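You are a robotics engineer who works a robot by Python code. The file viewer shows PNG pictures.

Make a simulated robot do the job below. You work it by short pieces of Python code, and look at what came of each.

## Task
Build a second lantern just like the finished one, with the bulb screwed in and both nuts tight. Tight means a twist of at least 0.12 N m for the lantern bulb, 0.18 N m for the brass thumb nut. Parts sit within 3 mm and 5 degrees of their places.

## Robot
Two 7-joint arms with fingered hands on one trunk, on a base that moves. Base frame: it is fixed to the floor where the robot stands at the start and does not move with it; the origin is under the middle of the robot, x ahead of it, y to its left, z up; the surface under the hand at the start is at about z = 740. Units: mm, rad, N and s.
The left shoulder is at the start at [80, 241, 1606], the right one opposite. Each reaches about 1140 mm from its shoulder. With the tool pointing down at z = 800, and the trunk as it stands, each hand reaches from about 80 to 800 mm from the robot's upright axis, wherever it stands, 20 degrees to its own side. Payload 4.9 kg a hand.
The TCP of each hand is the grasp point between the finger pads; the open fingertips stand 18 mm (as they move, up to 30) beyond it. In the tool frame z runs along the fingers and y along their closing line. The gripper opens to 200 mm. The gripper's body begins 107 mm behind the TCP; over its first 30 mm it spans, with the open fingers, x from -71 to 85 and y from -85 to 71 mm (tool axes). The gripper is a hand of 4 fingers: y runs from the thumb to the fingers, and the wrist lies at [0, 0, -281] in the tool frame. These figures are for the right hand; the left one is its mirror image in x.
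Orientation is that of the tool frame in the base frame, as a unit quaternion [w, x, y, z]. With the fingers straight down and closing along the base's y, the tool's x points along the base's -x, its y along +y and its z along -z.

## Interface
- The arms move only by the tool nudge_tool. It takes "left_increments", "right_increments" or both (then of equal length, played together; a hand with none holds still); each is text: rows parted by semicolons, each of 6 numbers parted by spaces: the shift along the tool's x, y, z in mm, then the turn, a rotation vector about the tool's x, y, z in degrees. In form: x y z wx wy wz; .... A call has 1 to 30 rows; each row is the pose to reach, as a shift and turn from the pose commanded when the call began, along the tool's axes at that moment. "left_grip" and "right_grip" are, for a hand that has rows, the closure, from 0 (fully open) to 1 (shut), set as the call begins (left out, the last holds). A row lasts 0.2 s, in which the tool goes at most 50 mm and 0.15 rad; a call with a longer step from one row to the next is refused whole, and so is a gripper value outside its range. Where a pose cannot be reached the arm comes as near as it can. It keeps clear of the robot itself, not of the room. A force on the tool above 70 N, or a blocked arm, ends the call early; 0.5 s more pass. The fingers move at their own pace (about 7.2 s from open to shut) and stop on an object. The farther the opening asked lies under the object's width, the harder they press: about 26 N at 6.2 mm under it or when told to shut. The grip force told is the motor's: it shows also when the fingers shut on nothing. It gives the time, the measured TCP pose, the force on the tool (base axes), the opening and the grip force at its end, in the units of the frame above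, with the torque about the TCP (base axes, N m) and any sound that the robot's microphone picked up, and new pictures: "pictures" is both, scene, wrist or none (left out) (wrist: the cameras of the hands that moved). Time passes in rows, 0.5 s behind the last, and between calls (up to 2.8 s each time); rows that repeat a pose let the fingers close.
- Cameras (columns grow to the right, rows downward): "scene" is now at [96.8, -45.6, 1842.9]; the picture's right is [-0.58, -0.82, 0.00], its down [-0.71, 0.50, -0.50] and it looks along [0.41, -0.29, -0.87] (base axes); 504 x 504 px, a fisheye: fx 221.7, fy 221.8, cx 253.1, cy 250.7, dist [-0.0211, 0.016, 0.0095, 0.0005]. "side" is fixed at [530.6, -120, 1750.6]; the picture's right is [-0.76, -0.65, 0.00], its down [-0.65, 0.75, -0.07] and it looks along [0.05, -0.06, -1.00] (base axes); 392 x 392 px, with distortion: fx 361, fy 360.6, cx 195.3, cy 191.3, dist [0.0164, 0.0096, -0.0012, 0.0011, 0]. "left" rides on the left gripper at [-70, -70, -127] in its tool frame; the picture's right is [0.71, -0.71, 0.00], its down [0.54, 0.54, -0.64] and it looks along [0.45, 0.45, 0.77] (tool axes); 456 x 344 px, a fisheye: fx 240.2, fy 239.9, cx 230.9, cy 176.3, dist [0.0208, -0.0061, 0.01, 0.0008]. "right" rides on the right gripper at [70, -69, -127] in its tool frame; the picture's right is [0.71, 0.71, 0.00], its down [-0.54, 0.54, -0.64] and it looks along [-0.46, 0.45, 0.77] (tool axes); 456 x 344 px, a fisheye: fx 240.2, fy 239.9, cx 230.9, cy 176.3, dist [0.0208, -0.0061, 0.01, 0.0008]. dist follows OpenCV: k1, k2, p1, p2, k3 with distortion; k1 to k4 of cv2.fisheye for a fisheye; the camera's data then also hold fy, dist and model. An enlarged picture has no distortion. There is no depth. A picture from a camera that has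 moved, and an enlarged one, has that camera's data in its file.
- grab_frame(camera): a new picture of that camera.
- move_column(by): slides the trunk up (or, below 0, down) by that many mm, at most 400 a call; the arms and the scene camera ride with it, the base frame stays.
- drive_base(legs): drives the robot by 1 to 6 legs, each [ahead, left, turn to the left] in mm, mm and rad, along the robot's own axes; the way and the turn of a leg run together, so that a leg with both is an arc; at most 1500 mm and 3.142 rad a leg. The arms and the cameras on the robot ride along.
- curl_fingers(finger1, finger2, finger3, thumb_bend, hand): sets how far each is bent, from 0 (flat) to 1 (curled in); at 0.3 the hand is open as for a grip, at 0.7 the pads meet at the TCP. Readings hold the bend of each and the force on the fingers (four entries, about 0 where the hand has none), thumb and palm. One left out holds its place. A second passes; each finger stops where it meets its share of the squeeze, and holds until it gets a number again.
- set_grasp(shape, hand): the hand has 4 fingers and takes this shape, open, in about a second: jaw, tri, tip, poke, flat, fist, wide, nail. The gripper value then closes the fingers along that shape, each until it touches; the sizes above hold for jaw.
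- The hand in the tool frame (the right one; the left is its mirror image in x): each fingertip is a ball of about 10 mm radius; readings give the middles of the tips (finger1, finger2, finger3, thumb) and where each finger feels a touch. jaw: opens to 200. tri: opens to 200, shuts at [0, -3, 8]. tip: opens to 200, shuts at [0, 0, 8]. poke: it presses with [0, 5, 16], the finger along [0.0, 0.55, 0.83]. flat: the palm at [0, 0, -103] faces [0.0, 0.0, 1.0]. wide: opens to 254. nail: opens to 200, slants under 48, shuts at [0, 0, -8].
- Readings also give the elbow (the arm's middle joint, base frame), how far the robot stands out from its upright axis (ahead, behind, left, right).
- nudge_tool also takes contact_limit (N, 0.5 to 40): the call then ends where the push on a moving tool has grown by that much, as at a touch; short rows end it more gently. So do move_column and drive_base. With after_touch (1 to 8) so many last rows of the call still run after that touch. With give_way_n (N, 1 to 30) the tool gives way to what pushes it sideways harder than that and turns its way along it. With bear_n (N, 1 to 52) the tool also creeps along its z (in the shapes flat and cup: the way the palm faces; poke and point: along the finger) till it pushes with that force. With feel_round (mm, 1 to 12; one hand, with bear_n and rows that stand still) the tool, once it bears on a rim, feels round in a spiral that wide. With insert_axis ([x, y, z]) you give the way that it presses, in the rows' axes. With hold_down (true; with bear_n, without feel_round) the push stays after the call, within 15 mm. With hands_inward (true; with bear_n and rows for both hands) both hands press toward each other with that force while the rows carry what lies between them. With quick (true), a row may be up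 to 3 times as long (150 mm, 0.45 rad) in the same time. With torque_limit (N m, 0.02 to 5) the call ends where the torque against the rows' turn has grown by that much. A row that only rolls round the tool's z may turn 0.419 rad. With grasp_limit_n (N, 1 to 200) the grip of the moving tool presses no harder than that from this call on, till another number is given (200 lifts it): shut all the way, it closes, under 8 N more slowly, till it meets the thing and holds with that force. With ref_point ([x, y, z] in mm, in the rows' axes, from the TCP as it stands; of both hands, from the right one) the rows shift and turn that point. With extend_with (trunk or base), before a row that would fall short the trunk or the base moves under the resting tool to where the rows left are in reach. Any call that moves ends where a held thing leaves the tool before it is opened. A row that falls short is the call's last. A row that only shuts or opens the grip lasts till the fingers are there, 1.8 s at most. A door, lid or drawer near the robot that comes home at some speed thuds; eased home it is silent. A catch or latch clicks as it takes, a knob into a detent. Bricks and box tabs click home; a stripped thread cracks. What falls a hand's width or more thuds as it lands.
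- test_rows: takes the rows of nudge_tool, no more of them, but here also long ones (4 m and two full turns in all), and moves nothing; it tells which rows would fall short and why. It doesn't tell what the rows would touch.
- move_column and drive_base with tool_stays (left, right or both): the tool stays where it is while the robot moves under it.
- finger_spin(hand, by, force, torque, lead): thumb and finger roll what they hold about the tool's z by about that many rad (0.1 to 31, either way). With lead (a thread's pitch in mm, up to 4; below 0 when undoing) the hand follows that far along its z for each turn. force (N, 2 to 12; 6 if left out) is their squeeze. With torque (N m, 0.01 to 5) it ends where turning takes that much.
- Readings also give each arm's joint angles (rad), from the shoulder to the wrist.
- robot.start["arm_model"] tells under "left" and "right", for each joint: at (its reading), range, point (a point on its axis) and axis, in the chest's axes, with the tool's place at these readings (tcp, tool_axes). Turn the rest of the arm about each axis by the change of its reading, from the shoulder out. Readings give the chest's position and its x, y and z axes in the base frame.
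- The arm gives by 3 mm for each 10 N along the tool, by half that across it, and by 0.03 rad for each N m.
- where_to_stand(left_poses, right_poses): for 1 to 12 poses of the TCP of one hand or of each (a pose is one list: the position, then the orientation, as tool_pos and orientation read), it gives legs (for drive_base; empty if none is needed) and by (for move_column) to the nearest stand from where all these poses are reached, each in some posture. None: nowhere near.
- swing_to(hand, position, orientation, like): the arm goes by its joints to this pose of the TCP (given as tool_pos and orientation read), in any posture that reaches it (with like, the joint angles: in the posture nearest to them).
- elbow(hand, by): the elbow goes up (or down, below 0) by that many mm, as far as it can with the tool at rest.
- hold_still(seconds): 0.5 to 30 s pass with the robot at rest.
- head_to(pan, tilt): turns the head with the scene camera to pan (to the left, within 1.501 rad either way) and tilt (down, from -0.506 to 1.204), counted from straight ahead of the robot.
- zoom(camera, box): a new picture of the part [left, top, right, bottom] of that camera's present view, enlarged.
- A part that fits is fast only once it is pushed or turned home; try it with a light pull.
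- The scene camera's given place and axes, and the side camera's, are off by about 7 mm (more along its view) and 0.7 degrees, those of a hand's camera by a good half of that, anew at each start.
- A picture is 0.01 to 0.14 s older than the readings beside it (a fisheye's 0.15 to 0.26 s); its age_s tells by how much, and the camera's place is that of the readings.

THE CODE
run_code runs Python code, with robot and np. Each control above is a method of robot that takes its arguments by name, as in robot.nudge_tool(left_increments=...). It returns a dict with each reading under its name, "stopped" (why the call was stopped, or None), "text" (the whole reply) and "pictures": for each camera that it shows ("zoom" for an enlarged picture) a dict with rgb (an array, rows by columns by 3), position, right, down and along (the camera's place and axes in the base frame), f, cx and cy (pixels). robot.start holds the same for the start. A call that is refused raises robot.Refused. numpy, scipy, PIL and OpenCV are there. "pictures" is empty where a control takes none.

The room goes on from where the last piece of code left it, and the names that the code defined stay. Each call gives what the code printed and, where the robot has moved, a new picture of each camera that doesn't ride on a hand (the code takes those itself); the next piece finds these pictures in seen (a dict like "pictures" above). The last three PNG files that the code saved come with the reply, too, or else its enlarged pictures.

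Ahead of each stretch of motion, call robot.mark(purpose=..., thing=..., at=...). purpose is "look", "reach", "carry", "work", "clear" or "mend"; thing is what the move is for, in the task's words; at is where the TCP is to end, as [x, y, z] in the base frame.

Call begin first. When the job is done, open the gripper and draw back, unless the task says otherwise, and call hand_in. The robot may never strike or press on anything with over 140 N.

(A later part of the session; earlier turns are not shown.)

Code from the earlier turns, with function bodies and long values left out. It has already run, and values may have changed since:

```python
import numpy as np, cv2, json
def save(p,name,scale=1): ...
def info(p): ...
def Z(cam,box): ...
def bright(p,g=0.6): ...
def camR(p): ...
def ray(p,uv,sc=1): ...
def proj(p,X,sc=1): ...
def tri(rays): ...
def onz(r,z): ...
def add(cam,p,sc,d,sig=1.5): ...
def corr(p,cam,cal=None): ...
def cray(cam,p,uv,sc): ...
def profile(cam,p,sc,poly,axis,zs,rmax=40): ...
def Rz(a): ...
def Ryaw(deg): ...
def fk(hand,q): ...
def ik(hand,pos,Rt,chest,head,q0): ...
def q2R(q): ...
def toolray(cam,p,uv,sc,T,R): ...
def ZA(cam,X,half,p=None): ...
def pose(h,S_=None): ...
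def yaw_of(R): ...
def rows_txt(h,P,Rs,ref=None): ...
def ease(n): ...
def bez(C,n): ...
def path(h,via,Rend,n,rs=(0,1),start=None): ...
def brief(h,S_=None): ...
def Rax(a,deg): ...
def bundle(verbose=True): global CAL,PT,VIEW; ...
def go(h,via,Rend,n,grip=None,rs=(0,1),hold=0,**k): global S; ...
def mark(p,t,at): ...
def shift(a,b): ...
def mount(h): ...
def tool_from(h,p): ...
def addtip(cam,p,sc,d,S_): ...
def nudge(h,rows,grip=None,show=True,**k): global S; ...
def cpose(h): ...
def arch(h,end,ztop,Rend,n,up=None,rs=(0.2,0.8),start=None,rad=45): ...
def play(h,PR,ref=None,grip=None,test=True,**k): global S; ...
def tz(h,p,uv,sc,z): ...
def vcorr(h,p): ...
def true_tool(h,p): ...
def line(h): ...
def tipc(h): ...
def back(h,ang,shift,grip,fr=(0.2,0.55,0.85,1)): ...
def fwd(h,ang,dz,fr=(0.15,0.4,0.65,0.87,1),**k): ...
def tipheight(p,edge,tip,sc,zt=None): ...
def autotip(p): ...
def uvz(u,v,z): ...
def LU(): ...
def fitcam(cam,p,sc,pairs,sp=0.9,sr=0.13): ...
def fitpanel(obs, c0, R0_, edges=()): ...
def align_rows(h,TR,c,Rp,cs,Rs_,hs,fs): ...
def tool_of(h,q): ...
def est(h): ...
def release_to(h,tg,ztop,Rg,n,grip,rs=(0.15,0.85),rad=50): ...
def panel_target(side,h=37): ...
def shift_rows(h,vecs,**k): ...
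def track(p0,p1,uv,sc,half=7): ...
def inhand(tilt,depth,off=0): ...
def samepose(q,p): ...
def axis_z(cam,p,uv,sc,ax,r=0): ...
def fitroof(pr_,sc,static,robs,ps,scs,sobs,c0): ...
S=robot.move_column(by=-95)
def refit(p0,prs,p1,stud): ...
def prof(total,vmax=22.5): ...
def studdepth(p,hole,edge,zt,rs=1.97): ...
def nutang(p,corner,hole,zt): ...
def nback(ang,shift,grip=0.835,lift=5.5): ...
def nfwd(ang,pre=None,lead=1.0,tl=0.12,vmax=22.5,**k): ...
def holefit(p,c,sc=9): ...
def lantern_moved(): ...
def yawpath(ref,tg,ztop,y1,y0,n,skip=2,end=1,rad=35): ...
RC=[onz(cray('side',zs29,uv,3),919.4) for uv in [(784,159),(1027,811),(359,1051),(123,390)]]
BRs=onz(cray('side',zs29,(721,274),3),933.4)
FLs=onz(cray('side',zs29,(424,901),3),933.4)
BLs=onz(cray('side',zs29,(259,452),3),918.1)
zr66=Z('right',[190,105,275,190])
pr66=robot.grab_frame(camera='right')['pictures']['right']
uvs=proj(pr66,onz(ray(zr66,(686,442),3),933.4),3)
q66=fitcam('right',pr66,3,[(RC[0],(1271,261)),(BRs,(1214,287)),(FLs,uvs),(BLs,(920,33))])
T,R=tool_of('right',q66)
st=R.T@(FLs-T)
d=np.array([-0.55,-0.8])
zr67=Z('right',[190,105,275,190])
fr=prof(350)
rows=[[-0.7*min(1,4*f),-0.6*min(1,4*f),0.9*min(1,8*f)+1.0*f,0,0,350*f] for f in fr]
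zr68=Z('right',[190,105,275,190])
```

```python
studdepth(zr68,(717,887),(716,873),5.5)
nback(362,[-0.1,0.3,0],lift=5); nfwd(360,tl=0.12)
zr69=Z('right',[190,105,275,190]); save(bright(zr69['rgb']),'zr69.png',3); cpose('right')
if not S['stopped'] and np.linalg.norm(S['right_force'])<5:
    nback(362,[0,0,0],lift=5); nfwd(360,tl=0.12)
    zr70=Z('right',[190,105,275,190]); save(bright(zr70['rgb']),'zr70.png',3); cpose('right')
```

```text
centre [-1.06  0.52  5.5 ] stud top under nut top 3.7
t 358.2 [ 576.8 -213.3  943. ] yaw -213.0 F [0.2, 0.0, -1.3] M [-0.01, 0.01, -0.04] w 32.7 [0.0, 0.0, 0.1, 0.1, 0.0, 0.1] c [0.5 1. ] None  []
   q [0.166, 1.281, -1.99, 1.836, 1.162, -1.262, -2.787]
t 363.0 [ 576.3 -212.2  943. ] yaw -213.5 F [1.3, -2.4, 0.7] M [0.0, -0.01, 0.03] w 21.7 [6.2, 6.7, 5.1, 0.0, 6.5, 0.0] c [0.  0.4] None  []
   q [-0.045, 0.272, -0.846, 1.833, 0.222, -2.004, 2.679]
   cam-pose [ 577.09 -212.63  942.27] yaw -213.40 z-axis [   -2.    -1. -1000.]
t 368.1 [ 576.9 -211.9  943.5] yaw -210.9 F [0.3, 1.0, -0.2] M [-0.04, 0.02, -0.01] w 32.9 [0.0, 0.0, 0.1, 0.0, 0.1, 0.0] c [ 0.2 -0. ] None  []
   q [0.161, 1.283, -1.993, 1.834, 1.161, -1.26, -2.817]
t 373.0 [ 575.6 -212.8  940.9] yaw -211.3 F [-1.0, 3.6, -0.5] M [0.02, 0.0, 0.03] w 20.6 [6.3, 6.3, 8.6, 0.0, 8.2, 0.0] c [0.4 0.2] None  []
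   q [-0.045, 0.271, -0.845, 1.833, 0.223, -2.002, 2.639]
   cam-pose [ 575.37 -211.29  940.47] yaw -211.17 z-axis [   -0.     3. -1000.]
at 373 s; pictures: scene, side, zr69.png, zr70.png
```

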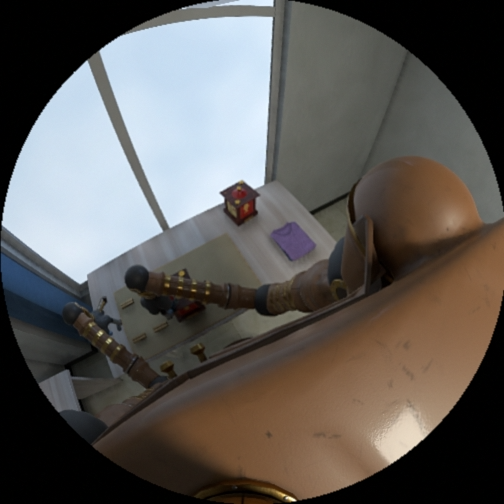

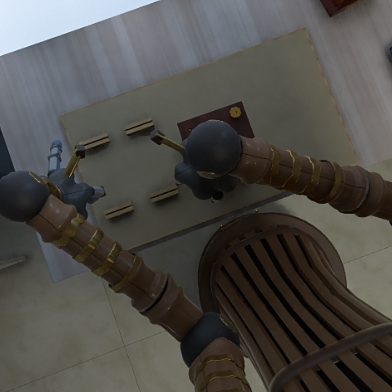

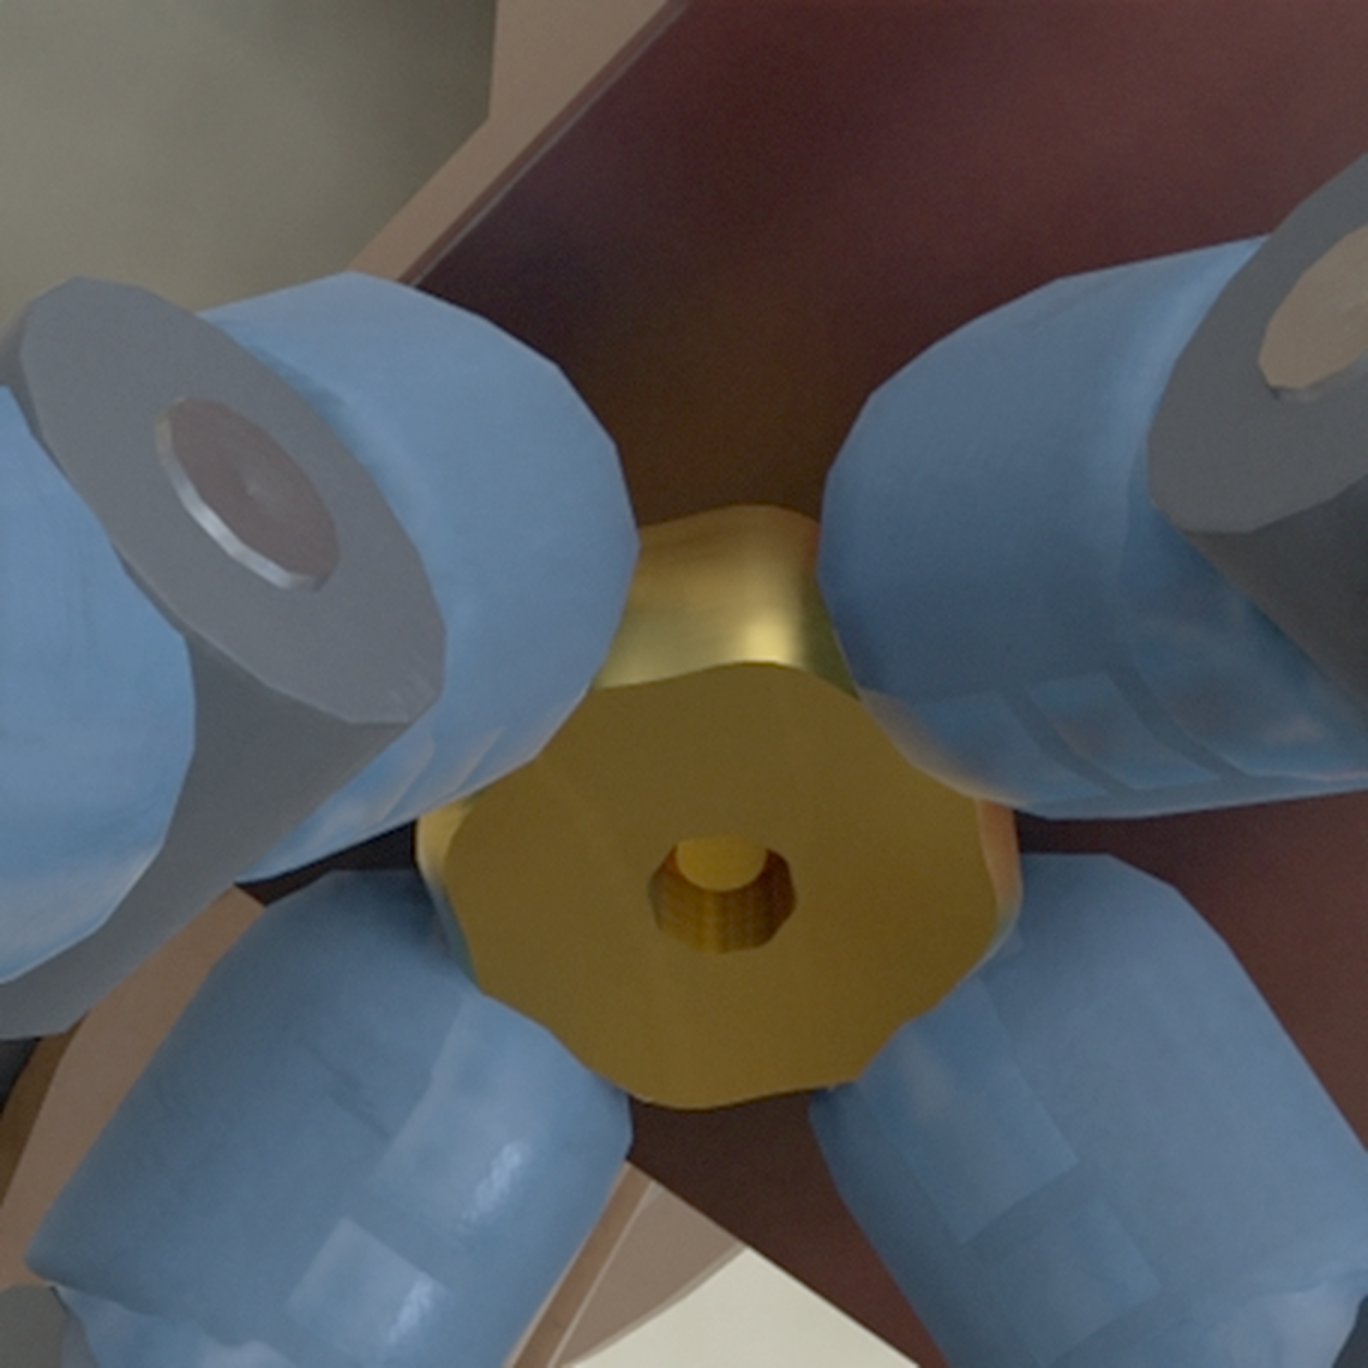

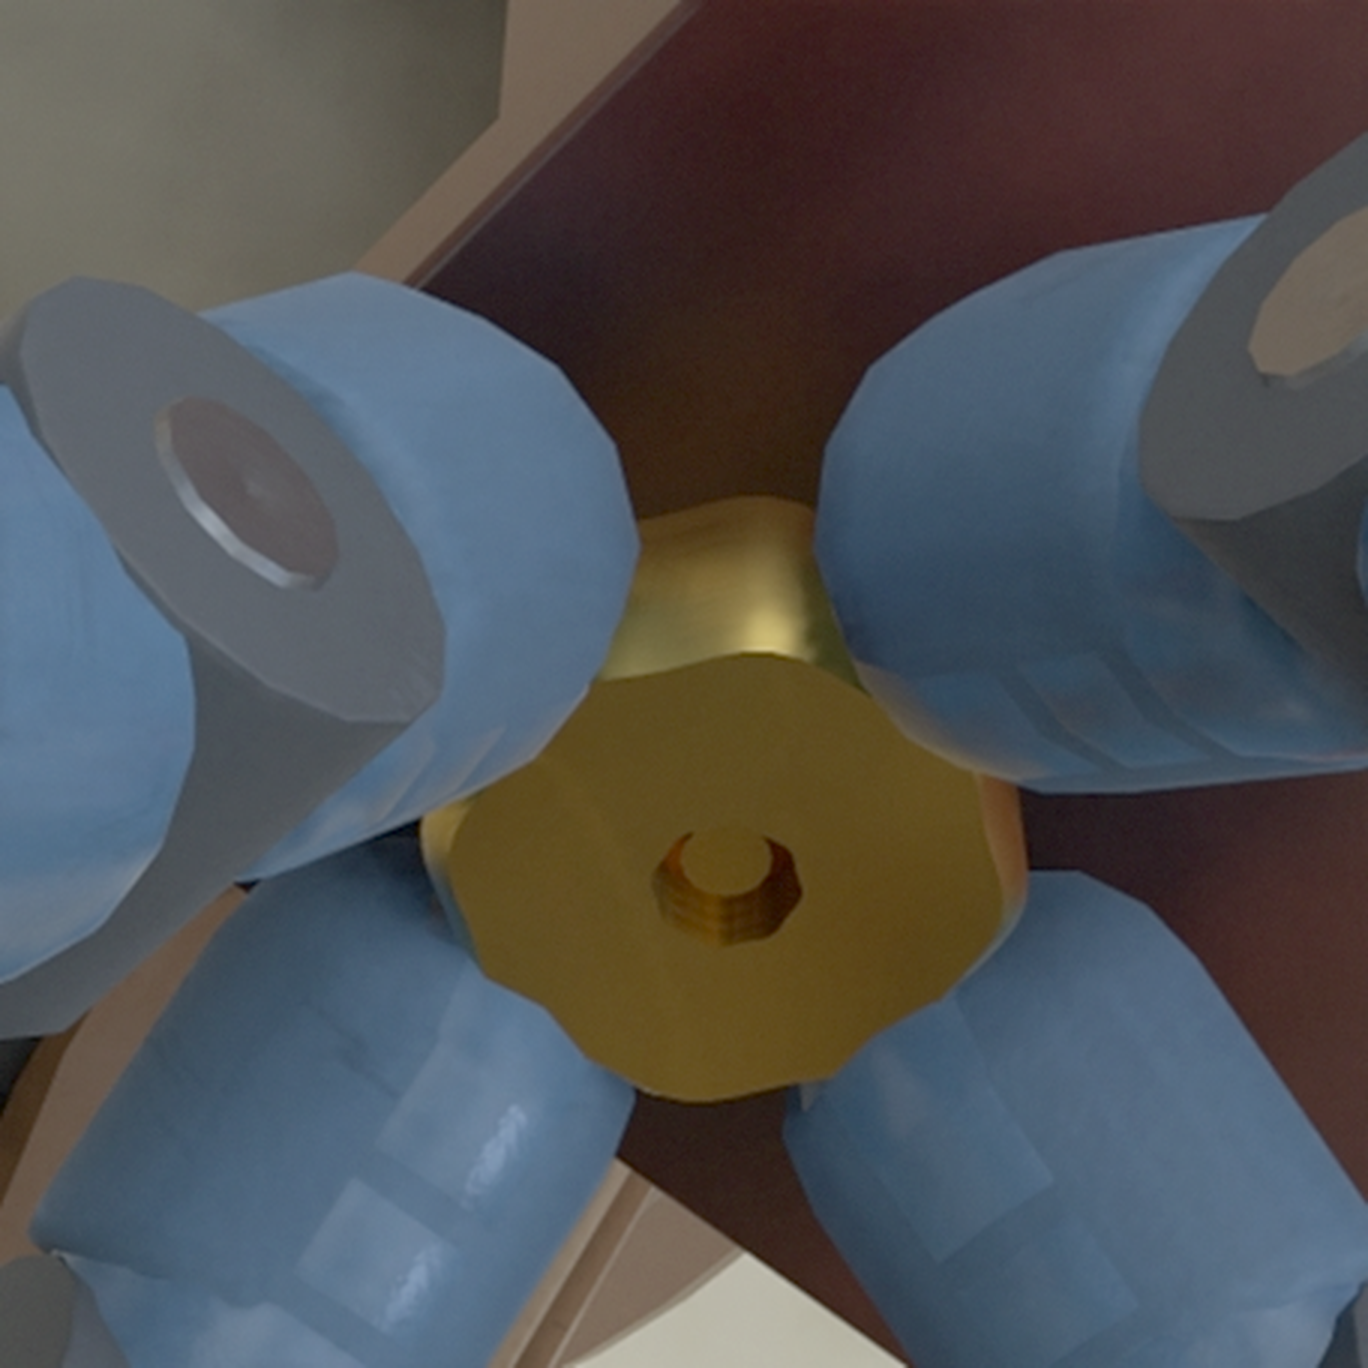

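```python
studdepth(zr70,(727,886),(726,896),5.5)
mark('work','brass thumb nut',[576.3,-212.9,940.5])
nback(360,[0,0,-0.5],lift=5); nfwd(360,tl=0.12,grasp_limit_n=10)
print(S['right_fingertips'],S['right_touch'])
zr71=Z('right',[190,105,275,190]); save(bright(zr71['rgb']),'zr71.png',3); cpose('right')
try: holefit(zr71,(722,884))
except Exception as e: print(e)
zs30=lantern_moved()
```

```text
centre [-0.71  0.8   5.5 ] stud top under nut top 1.9
t 378.0 [ 578.  -212.   942.7] yaw -210.6 F [-0.4, 0.1, 0.2] M [0.0, 0.01, -0.02] w 33.0 [0.0, 0.0, 0.0, 0.0, 0.1, 0.0] c [-0.2  0.1] None  []
   q [0.159, 1.288, -1.997, 1.838, 1.157, -1.258, -2.813]
t 383.1 [ 575.9 -211.4  941.3] yaw -211.4 F [2.4, 3.9, 3.0] M [0.01, -0.01, -0.02] w 20.8 [7.1, 8.6, 8.9, 0.0, 11.8, 0.1] c [0.2 0.7] None  []
   q [-0.04, 0.271, -0.85, 1.834, 0.223, -2.002, 2.644]
[[19.6, -0.3, 6.9], [0.5, 20.5, 6.4], [-19.2, -0.3, 7.8], [0.0, -19.2, 8.4]] [[11.7, -0.2, 6.3], [1.1, 11.2, 7.9], [-11.6, 1.1, 7.8], [-0.8, -11.8, 6.9]]
   cam-pose [ 575.47 -211.36  940.25] yaw -211.38 z-axis [    0.     1. -1000.]
hole [726.72 877.39] flat [725.2  863.89] areas 14032 4915 centre [-0.38  0.45] depth 1.016 nut angle -17.5
(773, 157) ((782, 164), 0.99) [-2.61 -0.12  0.  ]
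(116, 397) ((121, 394), 0.99) [-0.4  -1.27  0.  ]
at 383 s; pictures: scene, side, zr71.png
```

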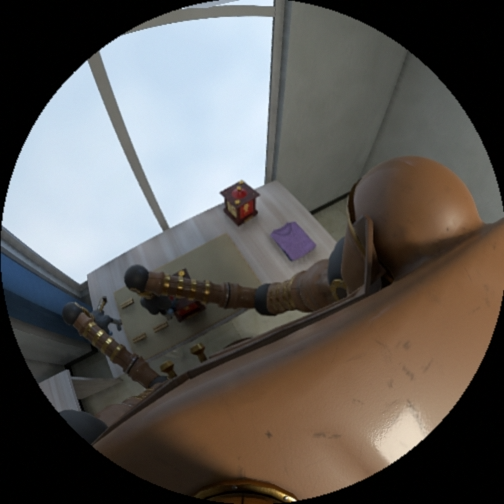

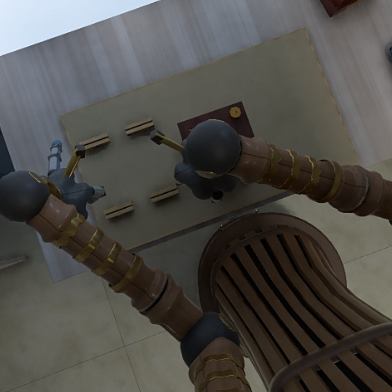

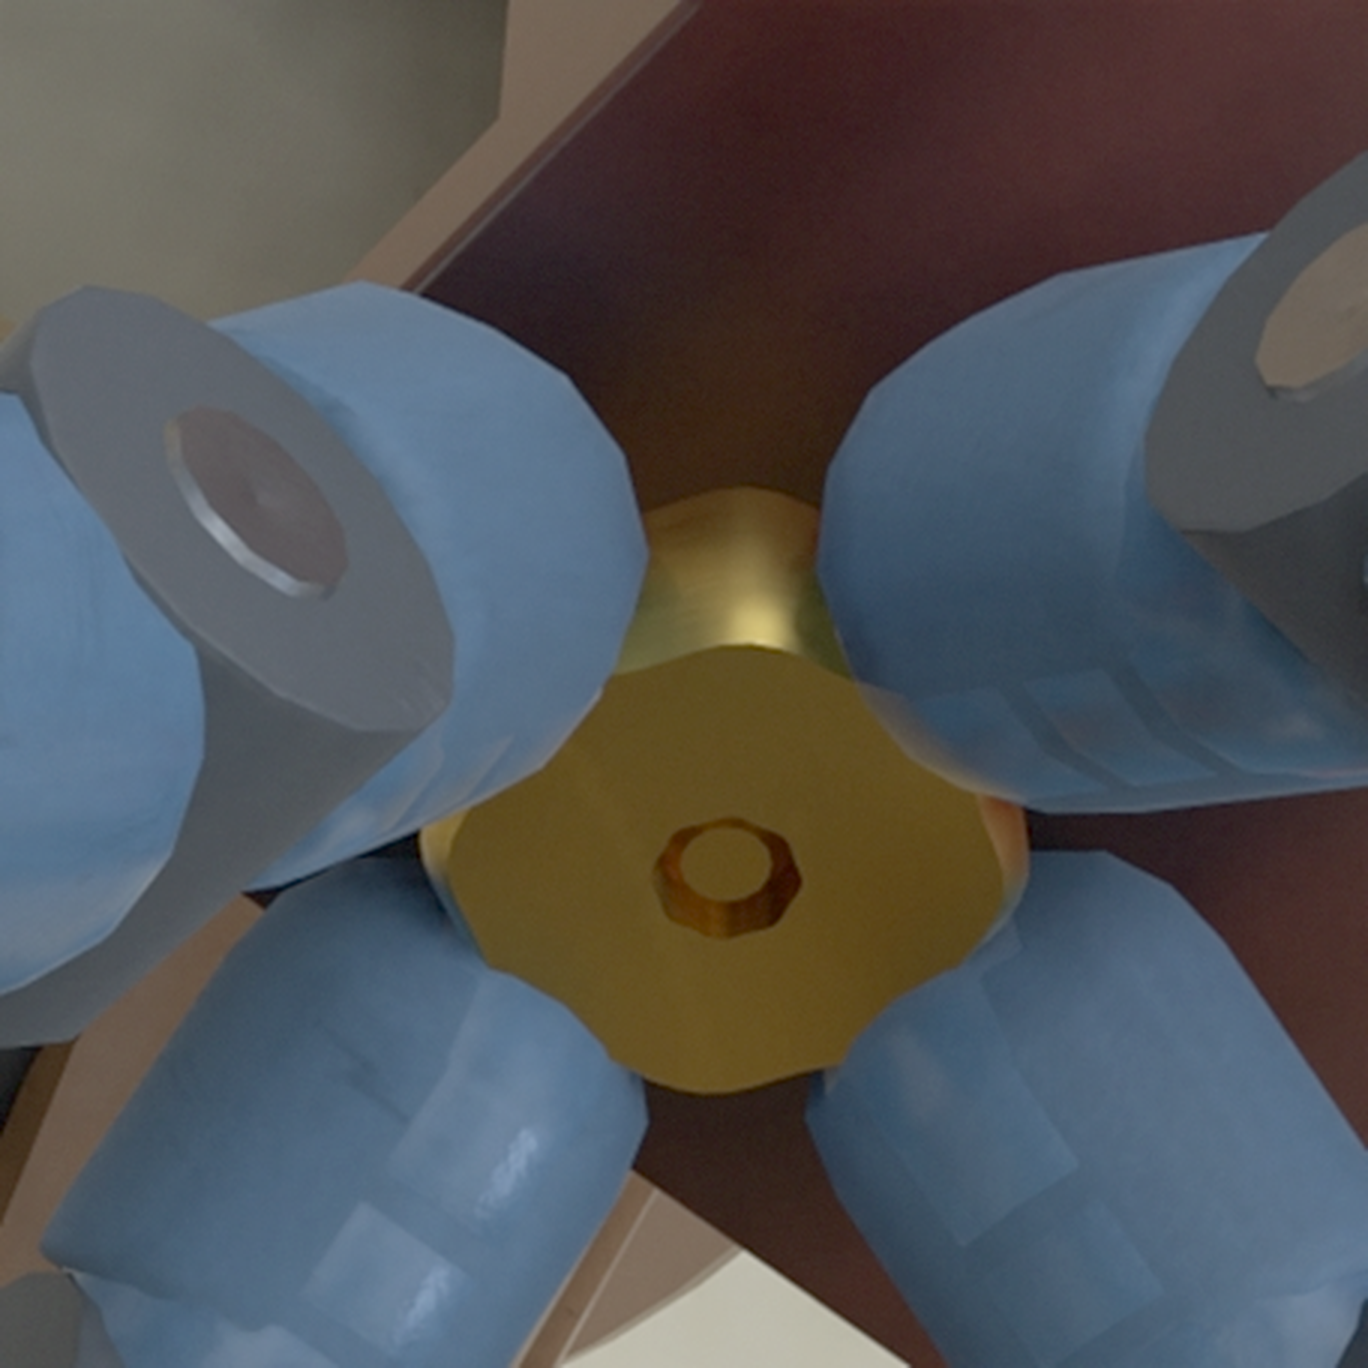

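```python
T,R=pose('right'); nback(200,R.T@np.array([0.35,0.6,0.2]),lift=4.5); cpose('right')
angs=[4,13,25,37,48,57,64,70]+list(np.arange(75,166,5))
nudge('right',[[0]*6]+[[0,0,0,0,0,a] for a in angs],grip=1,grasp_limit_n=22,torque_limit=0.24,show=False); line('right')
print(S['right_fingertips'],S['right_touch'],S['right_finger_force'],S['right_joint angles'])
zr72=Z('right',[190,105,275,190]); save(bright(zr72['rgb']),'zr72.png',3); cpose('right')
try: holefit(zr72,(722,884))
except Exception as e: print(e)
zs30=lantern_moved()
```

```text
t 387.2 [ 575.4 -211.5  943. ] yaw -10.8 F [0.7, -0.4, -0.2] M [0.02, 0.04, -0.01] w 33.5 [0.0, 0.0, 0.0, 0.1, 0.0, 0.0] c [ 0.4 -0.3] None  []
   q [0.3, 0.777, -1.618, 1.838, 0.78, -1.726, -0.335]
   cam-pose [ 575.85 -212.78  941.53] yaw -10.87 z-axis [    3.    -2. -1000.]
t 394.6 [ 577.5 -213.3  941.2] yaw -140.4 F [1.2, 2.3, 0.1] M [0.01, 0.0, 0.26] w 21.9 [19.8, 18.9, 18.5, 0.0, 18.7, 0.0] c [0.3 0.5] stopped in row 22 (right hand): the torque grew by the amount asked; the commanded pose is now the measured one  ['stopped in row 22 (right hand): the torque grew by the amount asked; the commanded pose is now the measured one']
[[18.9, -1.3, 6.8], [-0.2, 19.3, 7.2], [-18.3, -0.9, 7.0], [0.4, -18.3, 6.7]] [[12.6, -0.7, 7.9], [0.2, 12.1, 7.2], [-12.0, 0.1, 7.3], [0.1, -11.7, 7.1]] 21.9 [0.143, 0.36, -1.112, 1.833, 0.353, -1.967, 1.517]
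   cam-pose [ 576.35 -210.27  940.58] yaw -140.20 z-axis [    1.     6. -1000.]
hole [719.52 878.87] flat [719.43 868.83] areas 14285 5000 centre [-0.67  0.28] depth 0.753 nut angle -19.0
(773, 157) ((783, 165), 0.99) [-2.94 -0.09  0.  ]
(116, 397) ((120, 390), 0.99) [ 0.39 -1.81  0.  ]
at 395 s; pictures: scene, side, zr72.png
```

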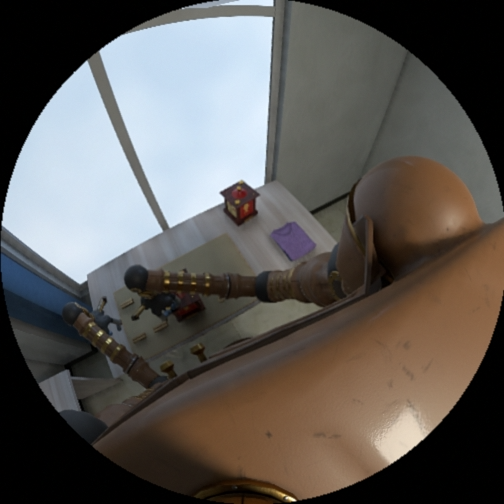

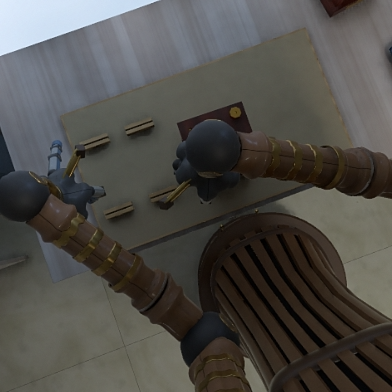

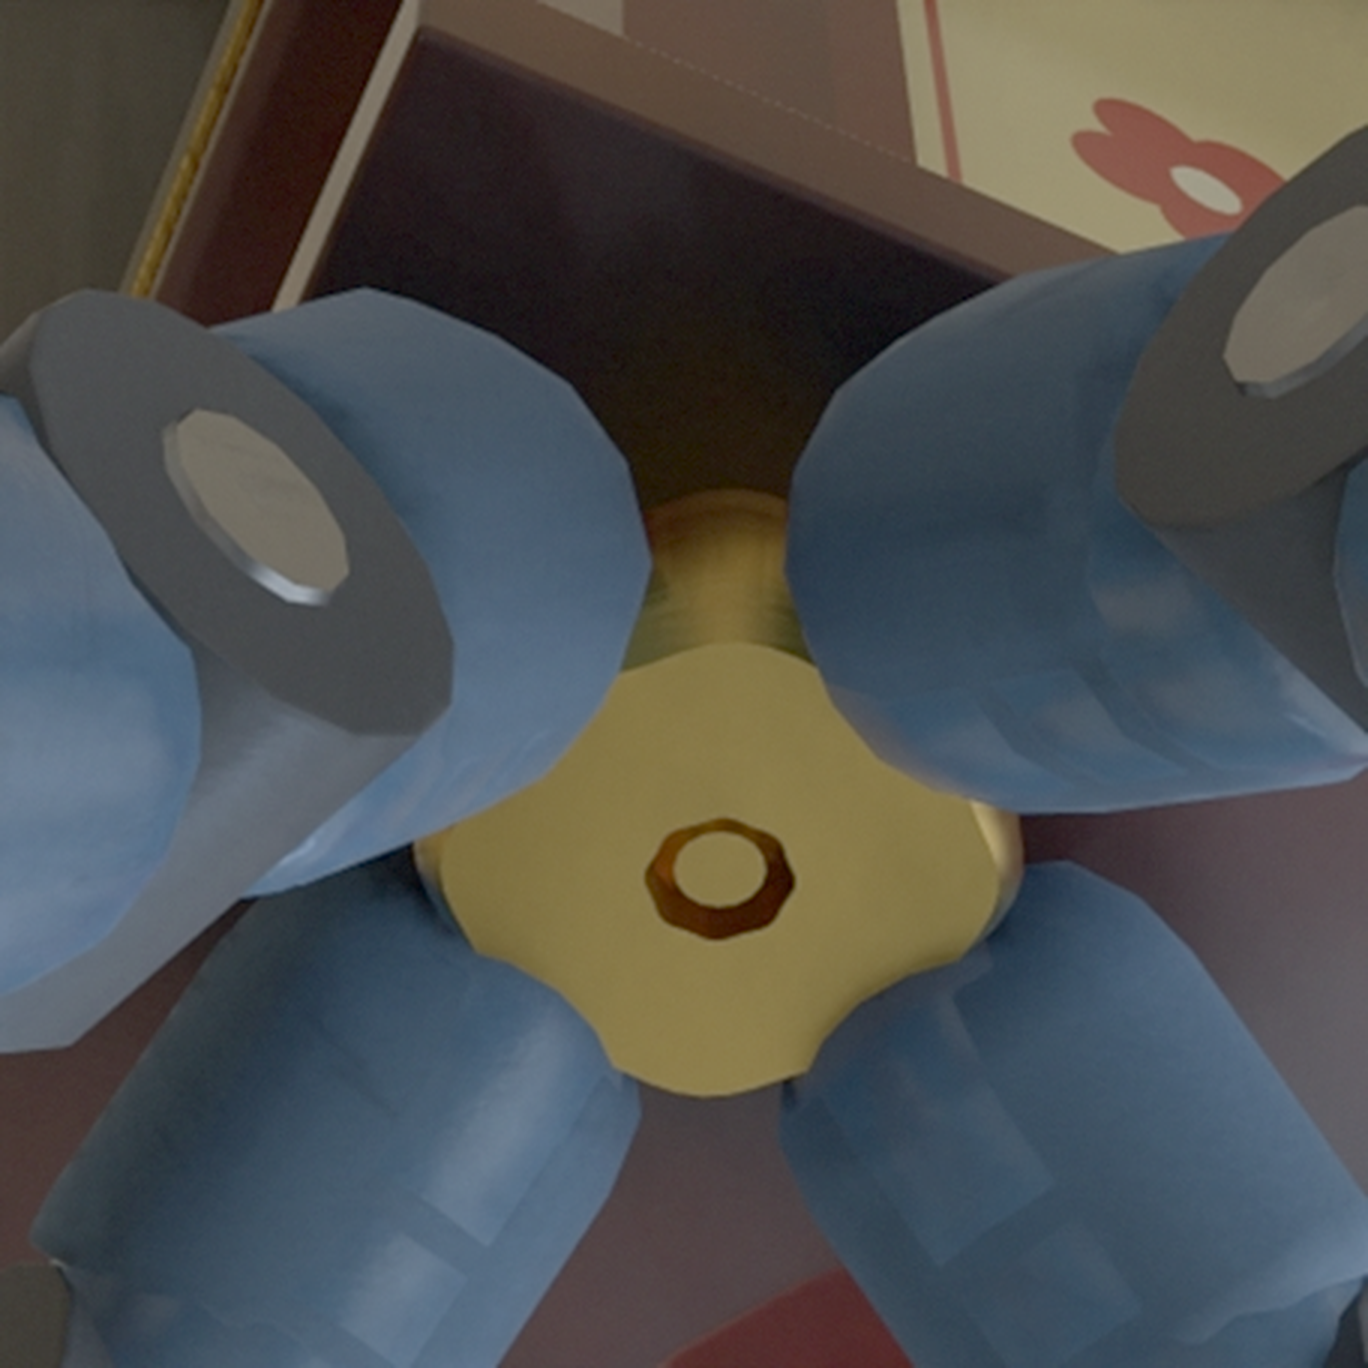

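```python
ref=est('right'); tg=np.array([545,-480,1045.])
mark('clear','brass thumb nut',tg)
release_to('right',tg,1045.01,ref[1],16,0.8,rad=50)
zs31=lantern_moved(); save(bright(zs31['rgb']),'zs31.png',3)
za=ZA('scene',np.array([598,-288,860.]),32); save(bright(za['rgb']),'za.png',2)
zb=ZA('scene',np.array([652,-891,860.]),28); save(bright(zb['rgb']),'zb.png',2)
```

```text
t 399.9 stopped: None | pos [ 544.7 -480.2 1045.1] yaw -140.5 z-axis [   -2.     6. -1000.] | F [-0.1, -0.2, -0.5] M [-0.02, 0.0, 0.02] | w 39.8 ff 0.1 [0.0, 0.1, 0.1, 0.0, 0.0, 0.1]
   tips [[29.9, 0.1, 8.1], [-0.3, 29.9, 8.3], [-28.9, 0.1, 8.9], [-0.1, -30.0, 8.1]] q [0.867, 1.096, -1.717, 2.087, 1.089, -1.679, 1.665] chest z 1509.8
   extra {"right joints allow a turn about the tool's z of": [1.571, -4.887]}
(773, 157) ((783, 165), 0.99) [-2.94 -0.09  0.  ]
(1025, 806) ((1019, 820), 0.99) [-1.04  3.32  0.  ]
(116, 397) ((120, 390), 0.99) [ 0.39 -1.81  0.  ]
at 400 s; pictures: scene, side, zs31.png, za.png, zb.png
```

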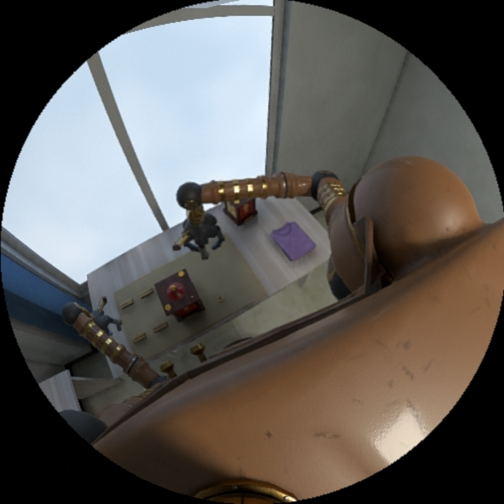

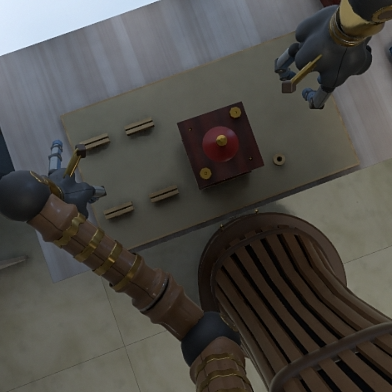

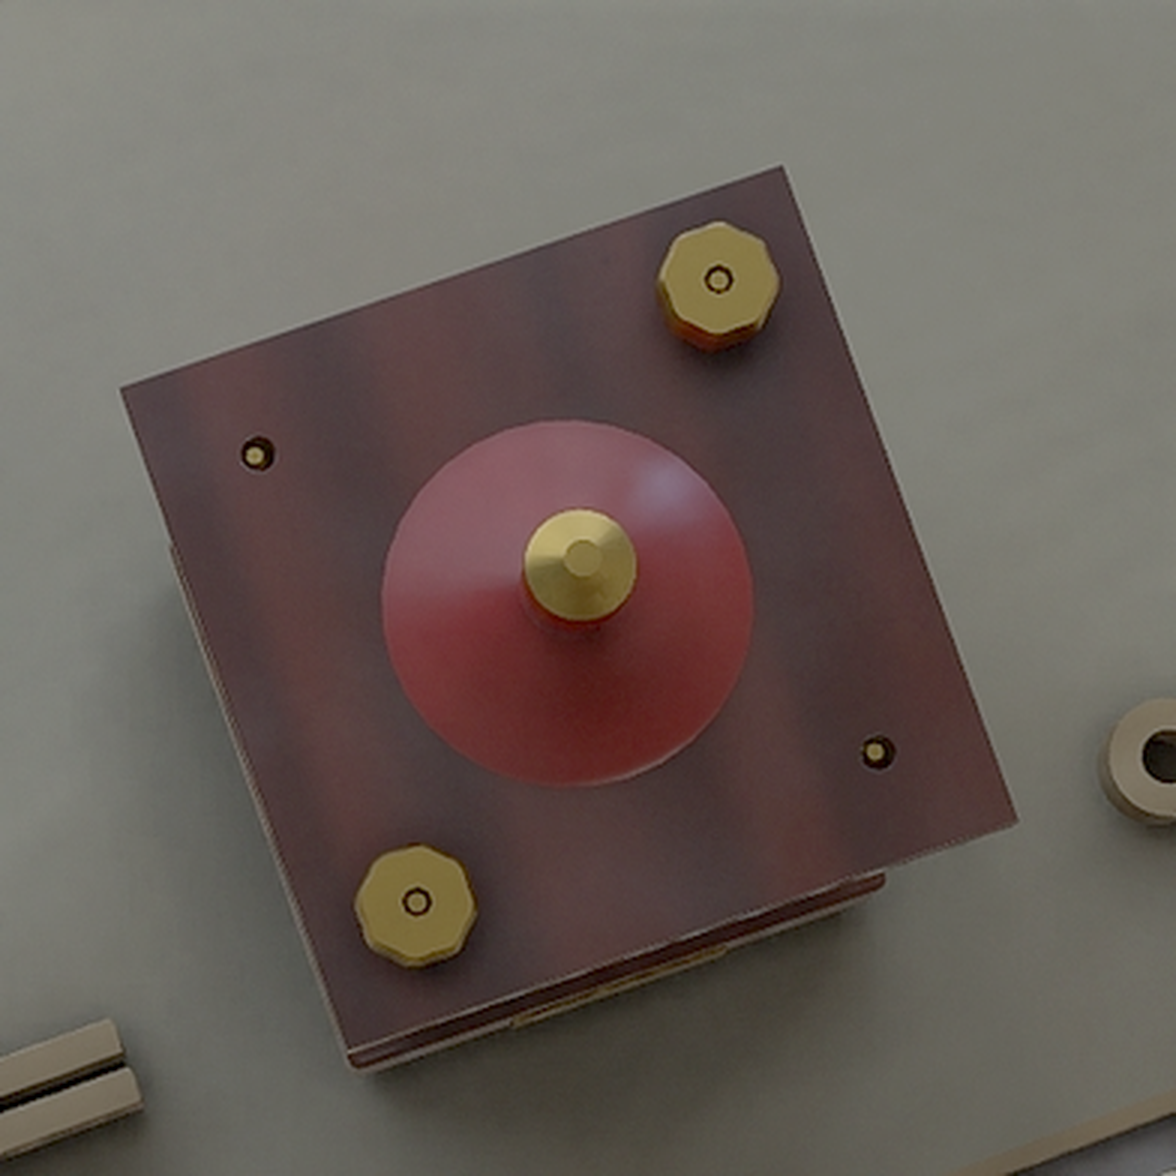

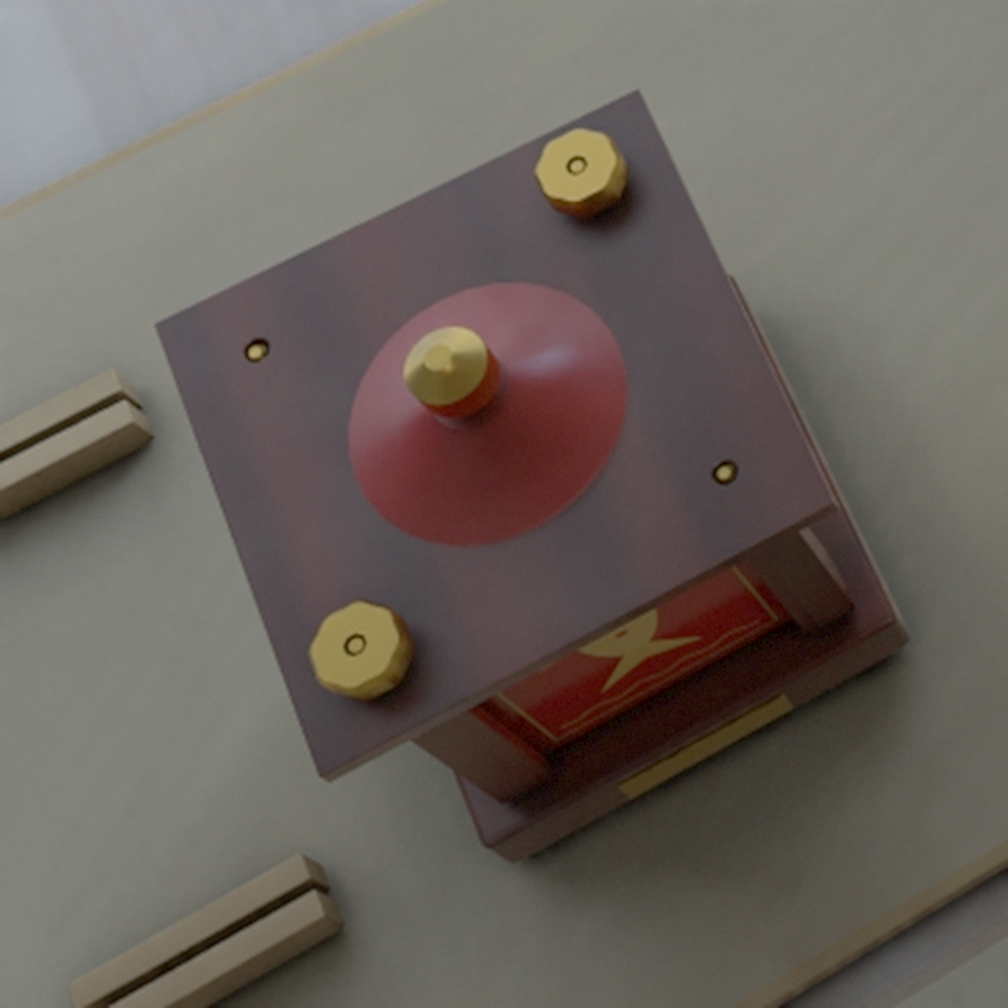

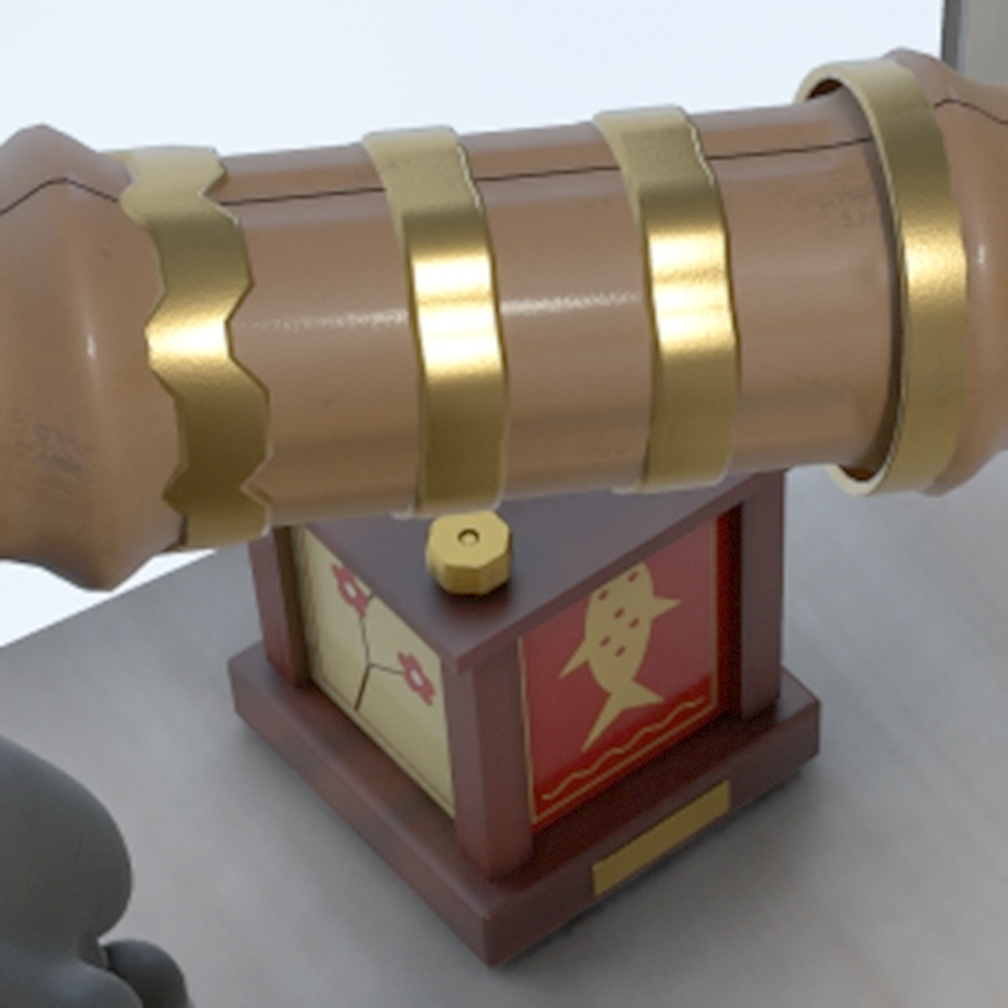

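```python
for h in ('left','right'):
    p=robot.grab_frame(camera=h)['pictures'][h]; save(bright(p['rgb']),h+'_end.png',2)
p=robot.grab_frame(camera='side')['pictures']['side']
p0=robot.start['pictures'].get('side')
save(bright(np.hstack([p0['rgb'],p['rgb']]) if p0 else p['rgb']),'side_end.png',2)
```

```text
at 400 s; pictures: left_end.png, right_end.png, side_end.png
```

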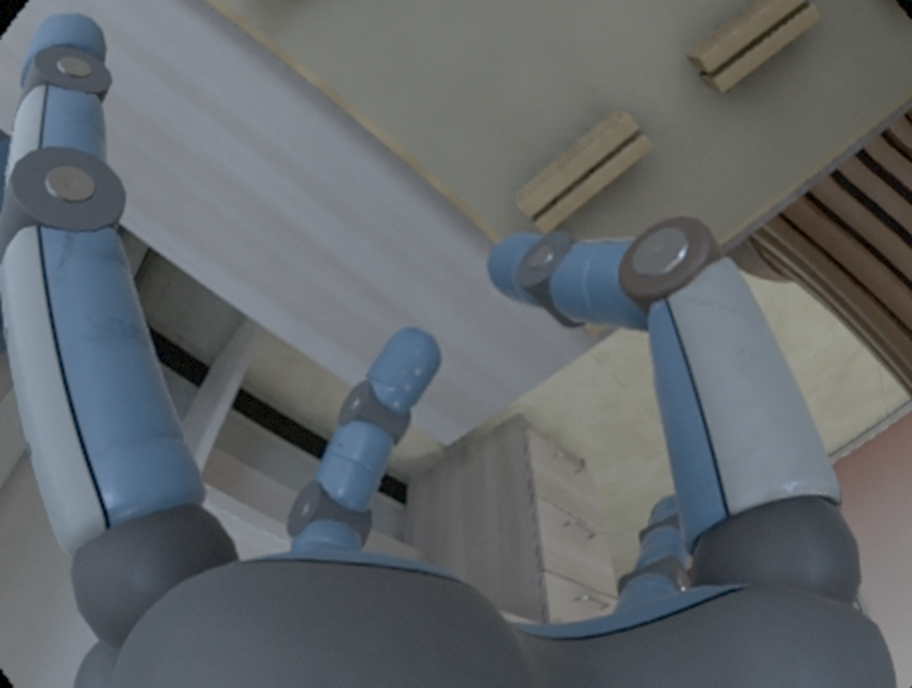

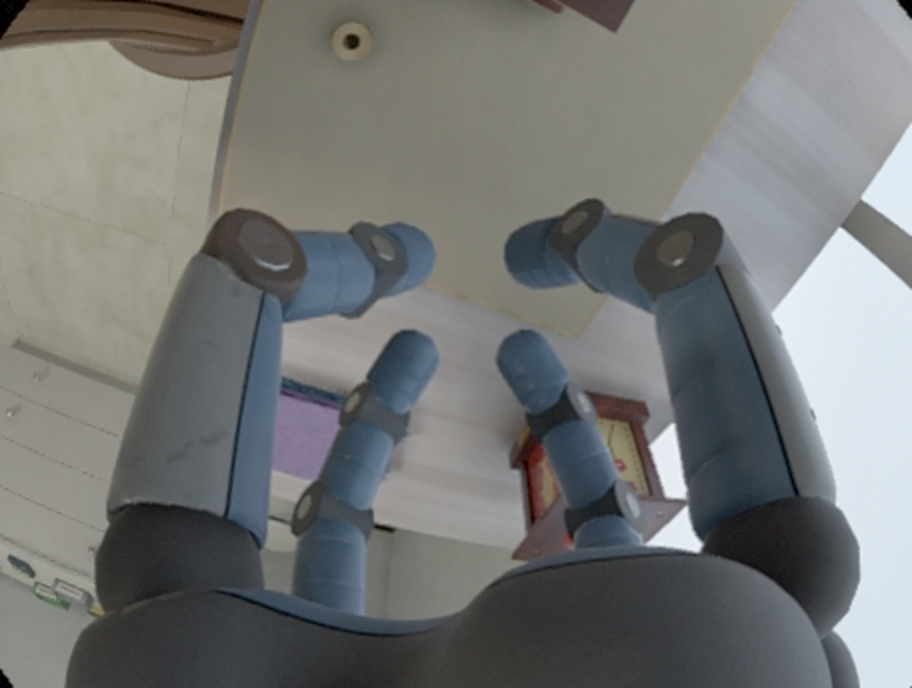

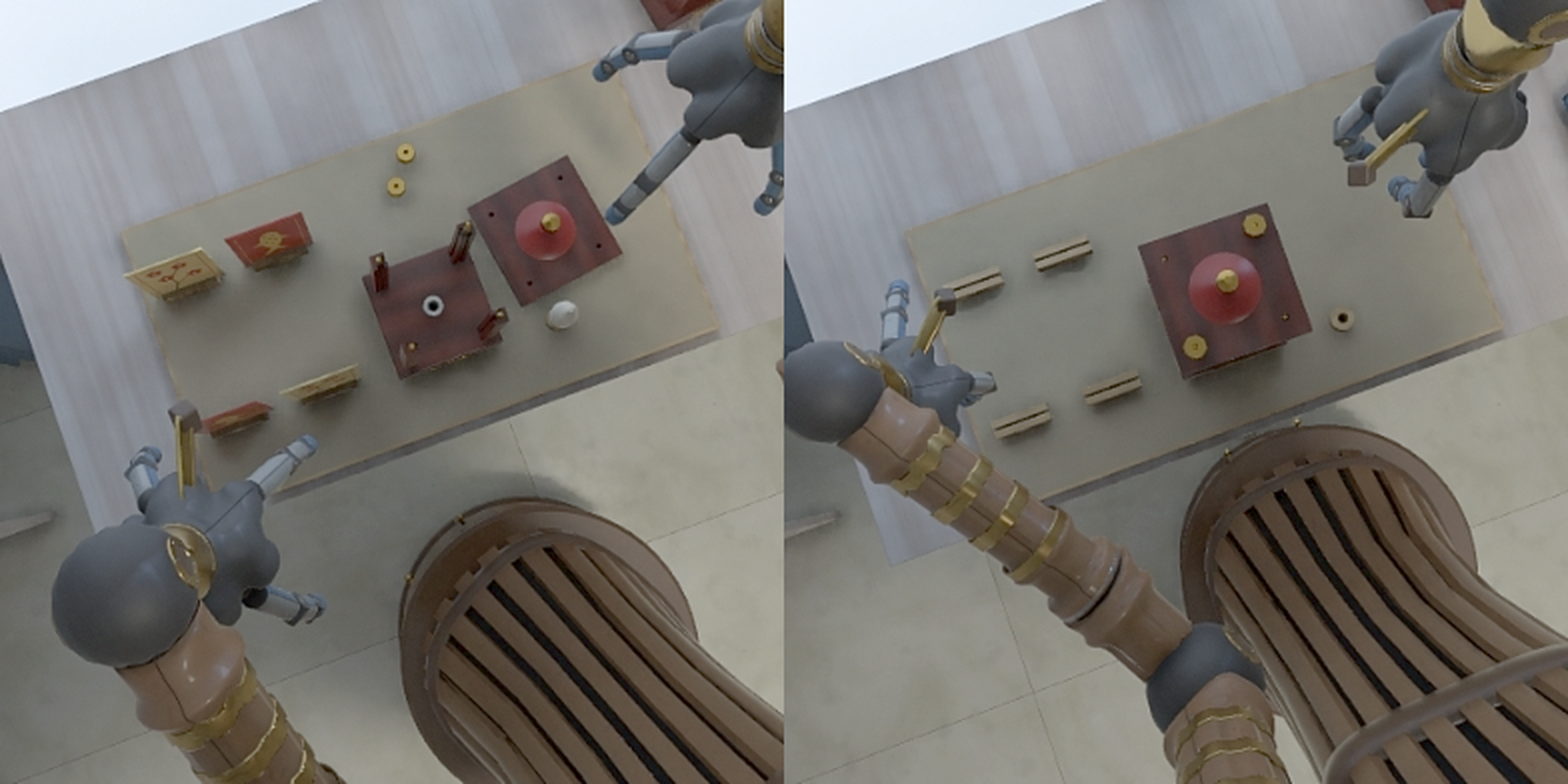

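Request:
hand_in()

```text
Handed in.
```

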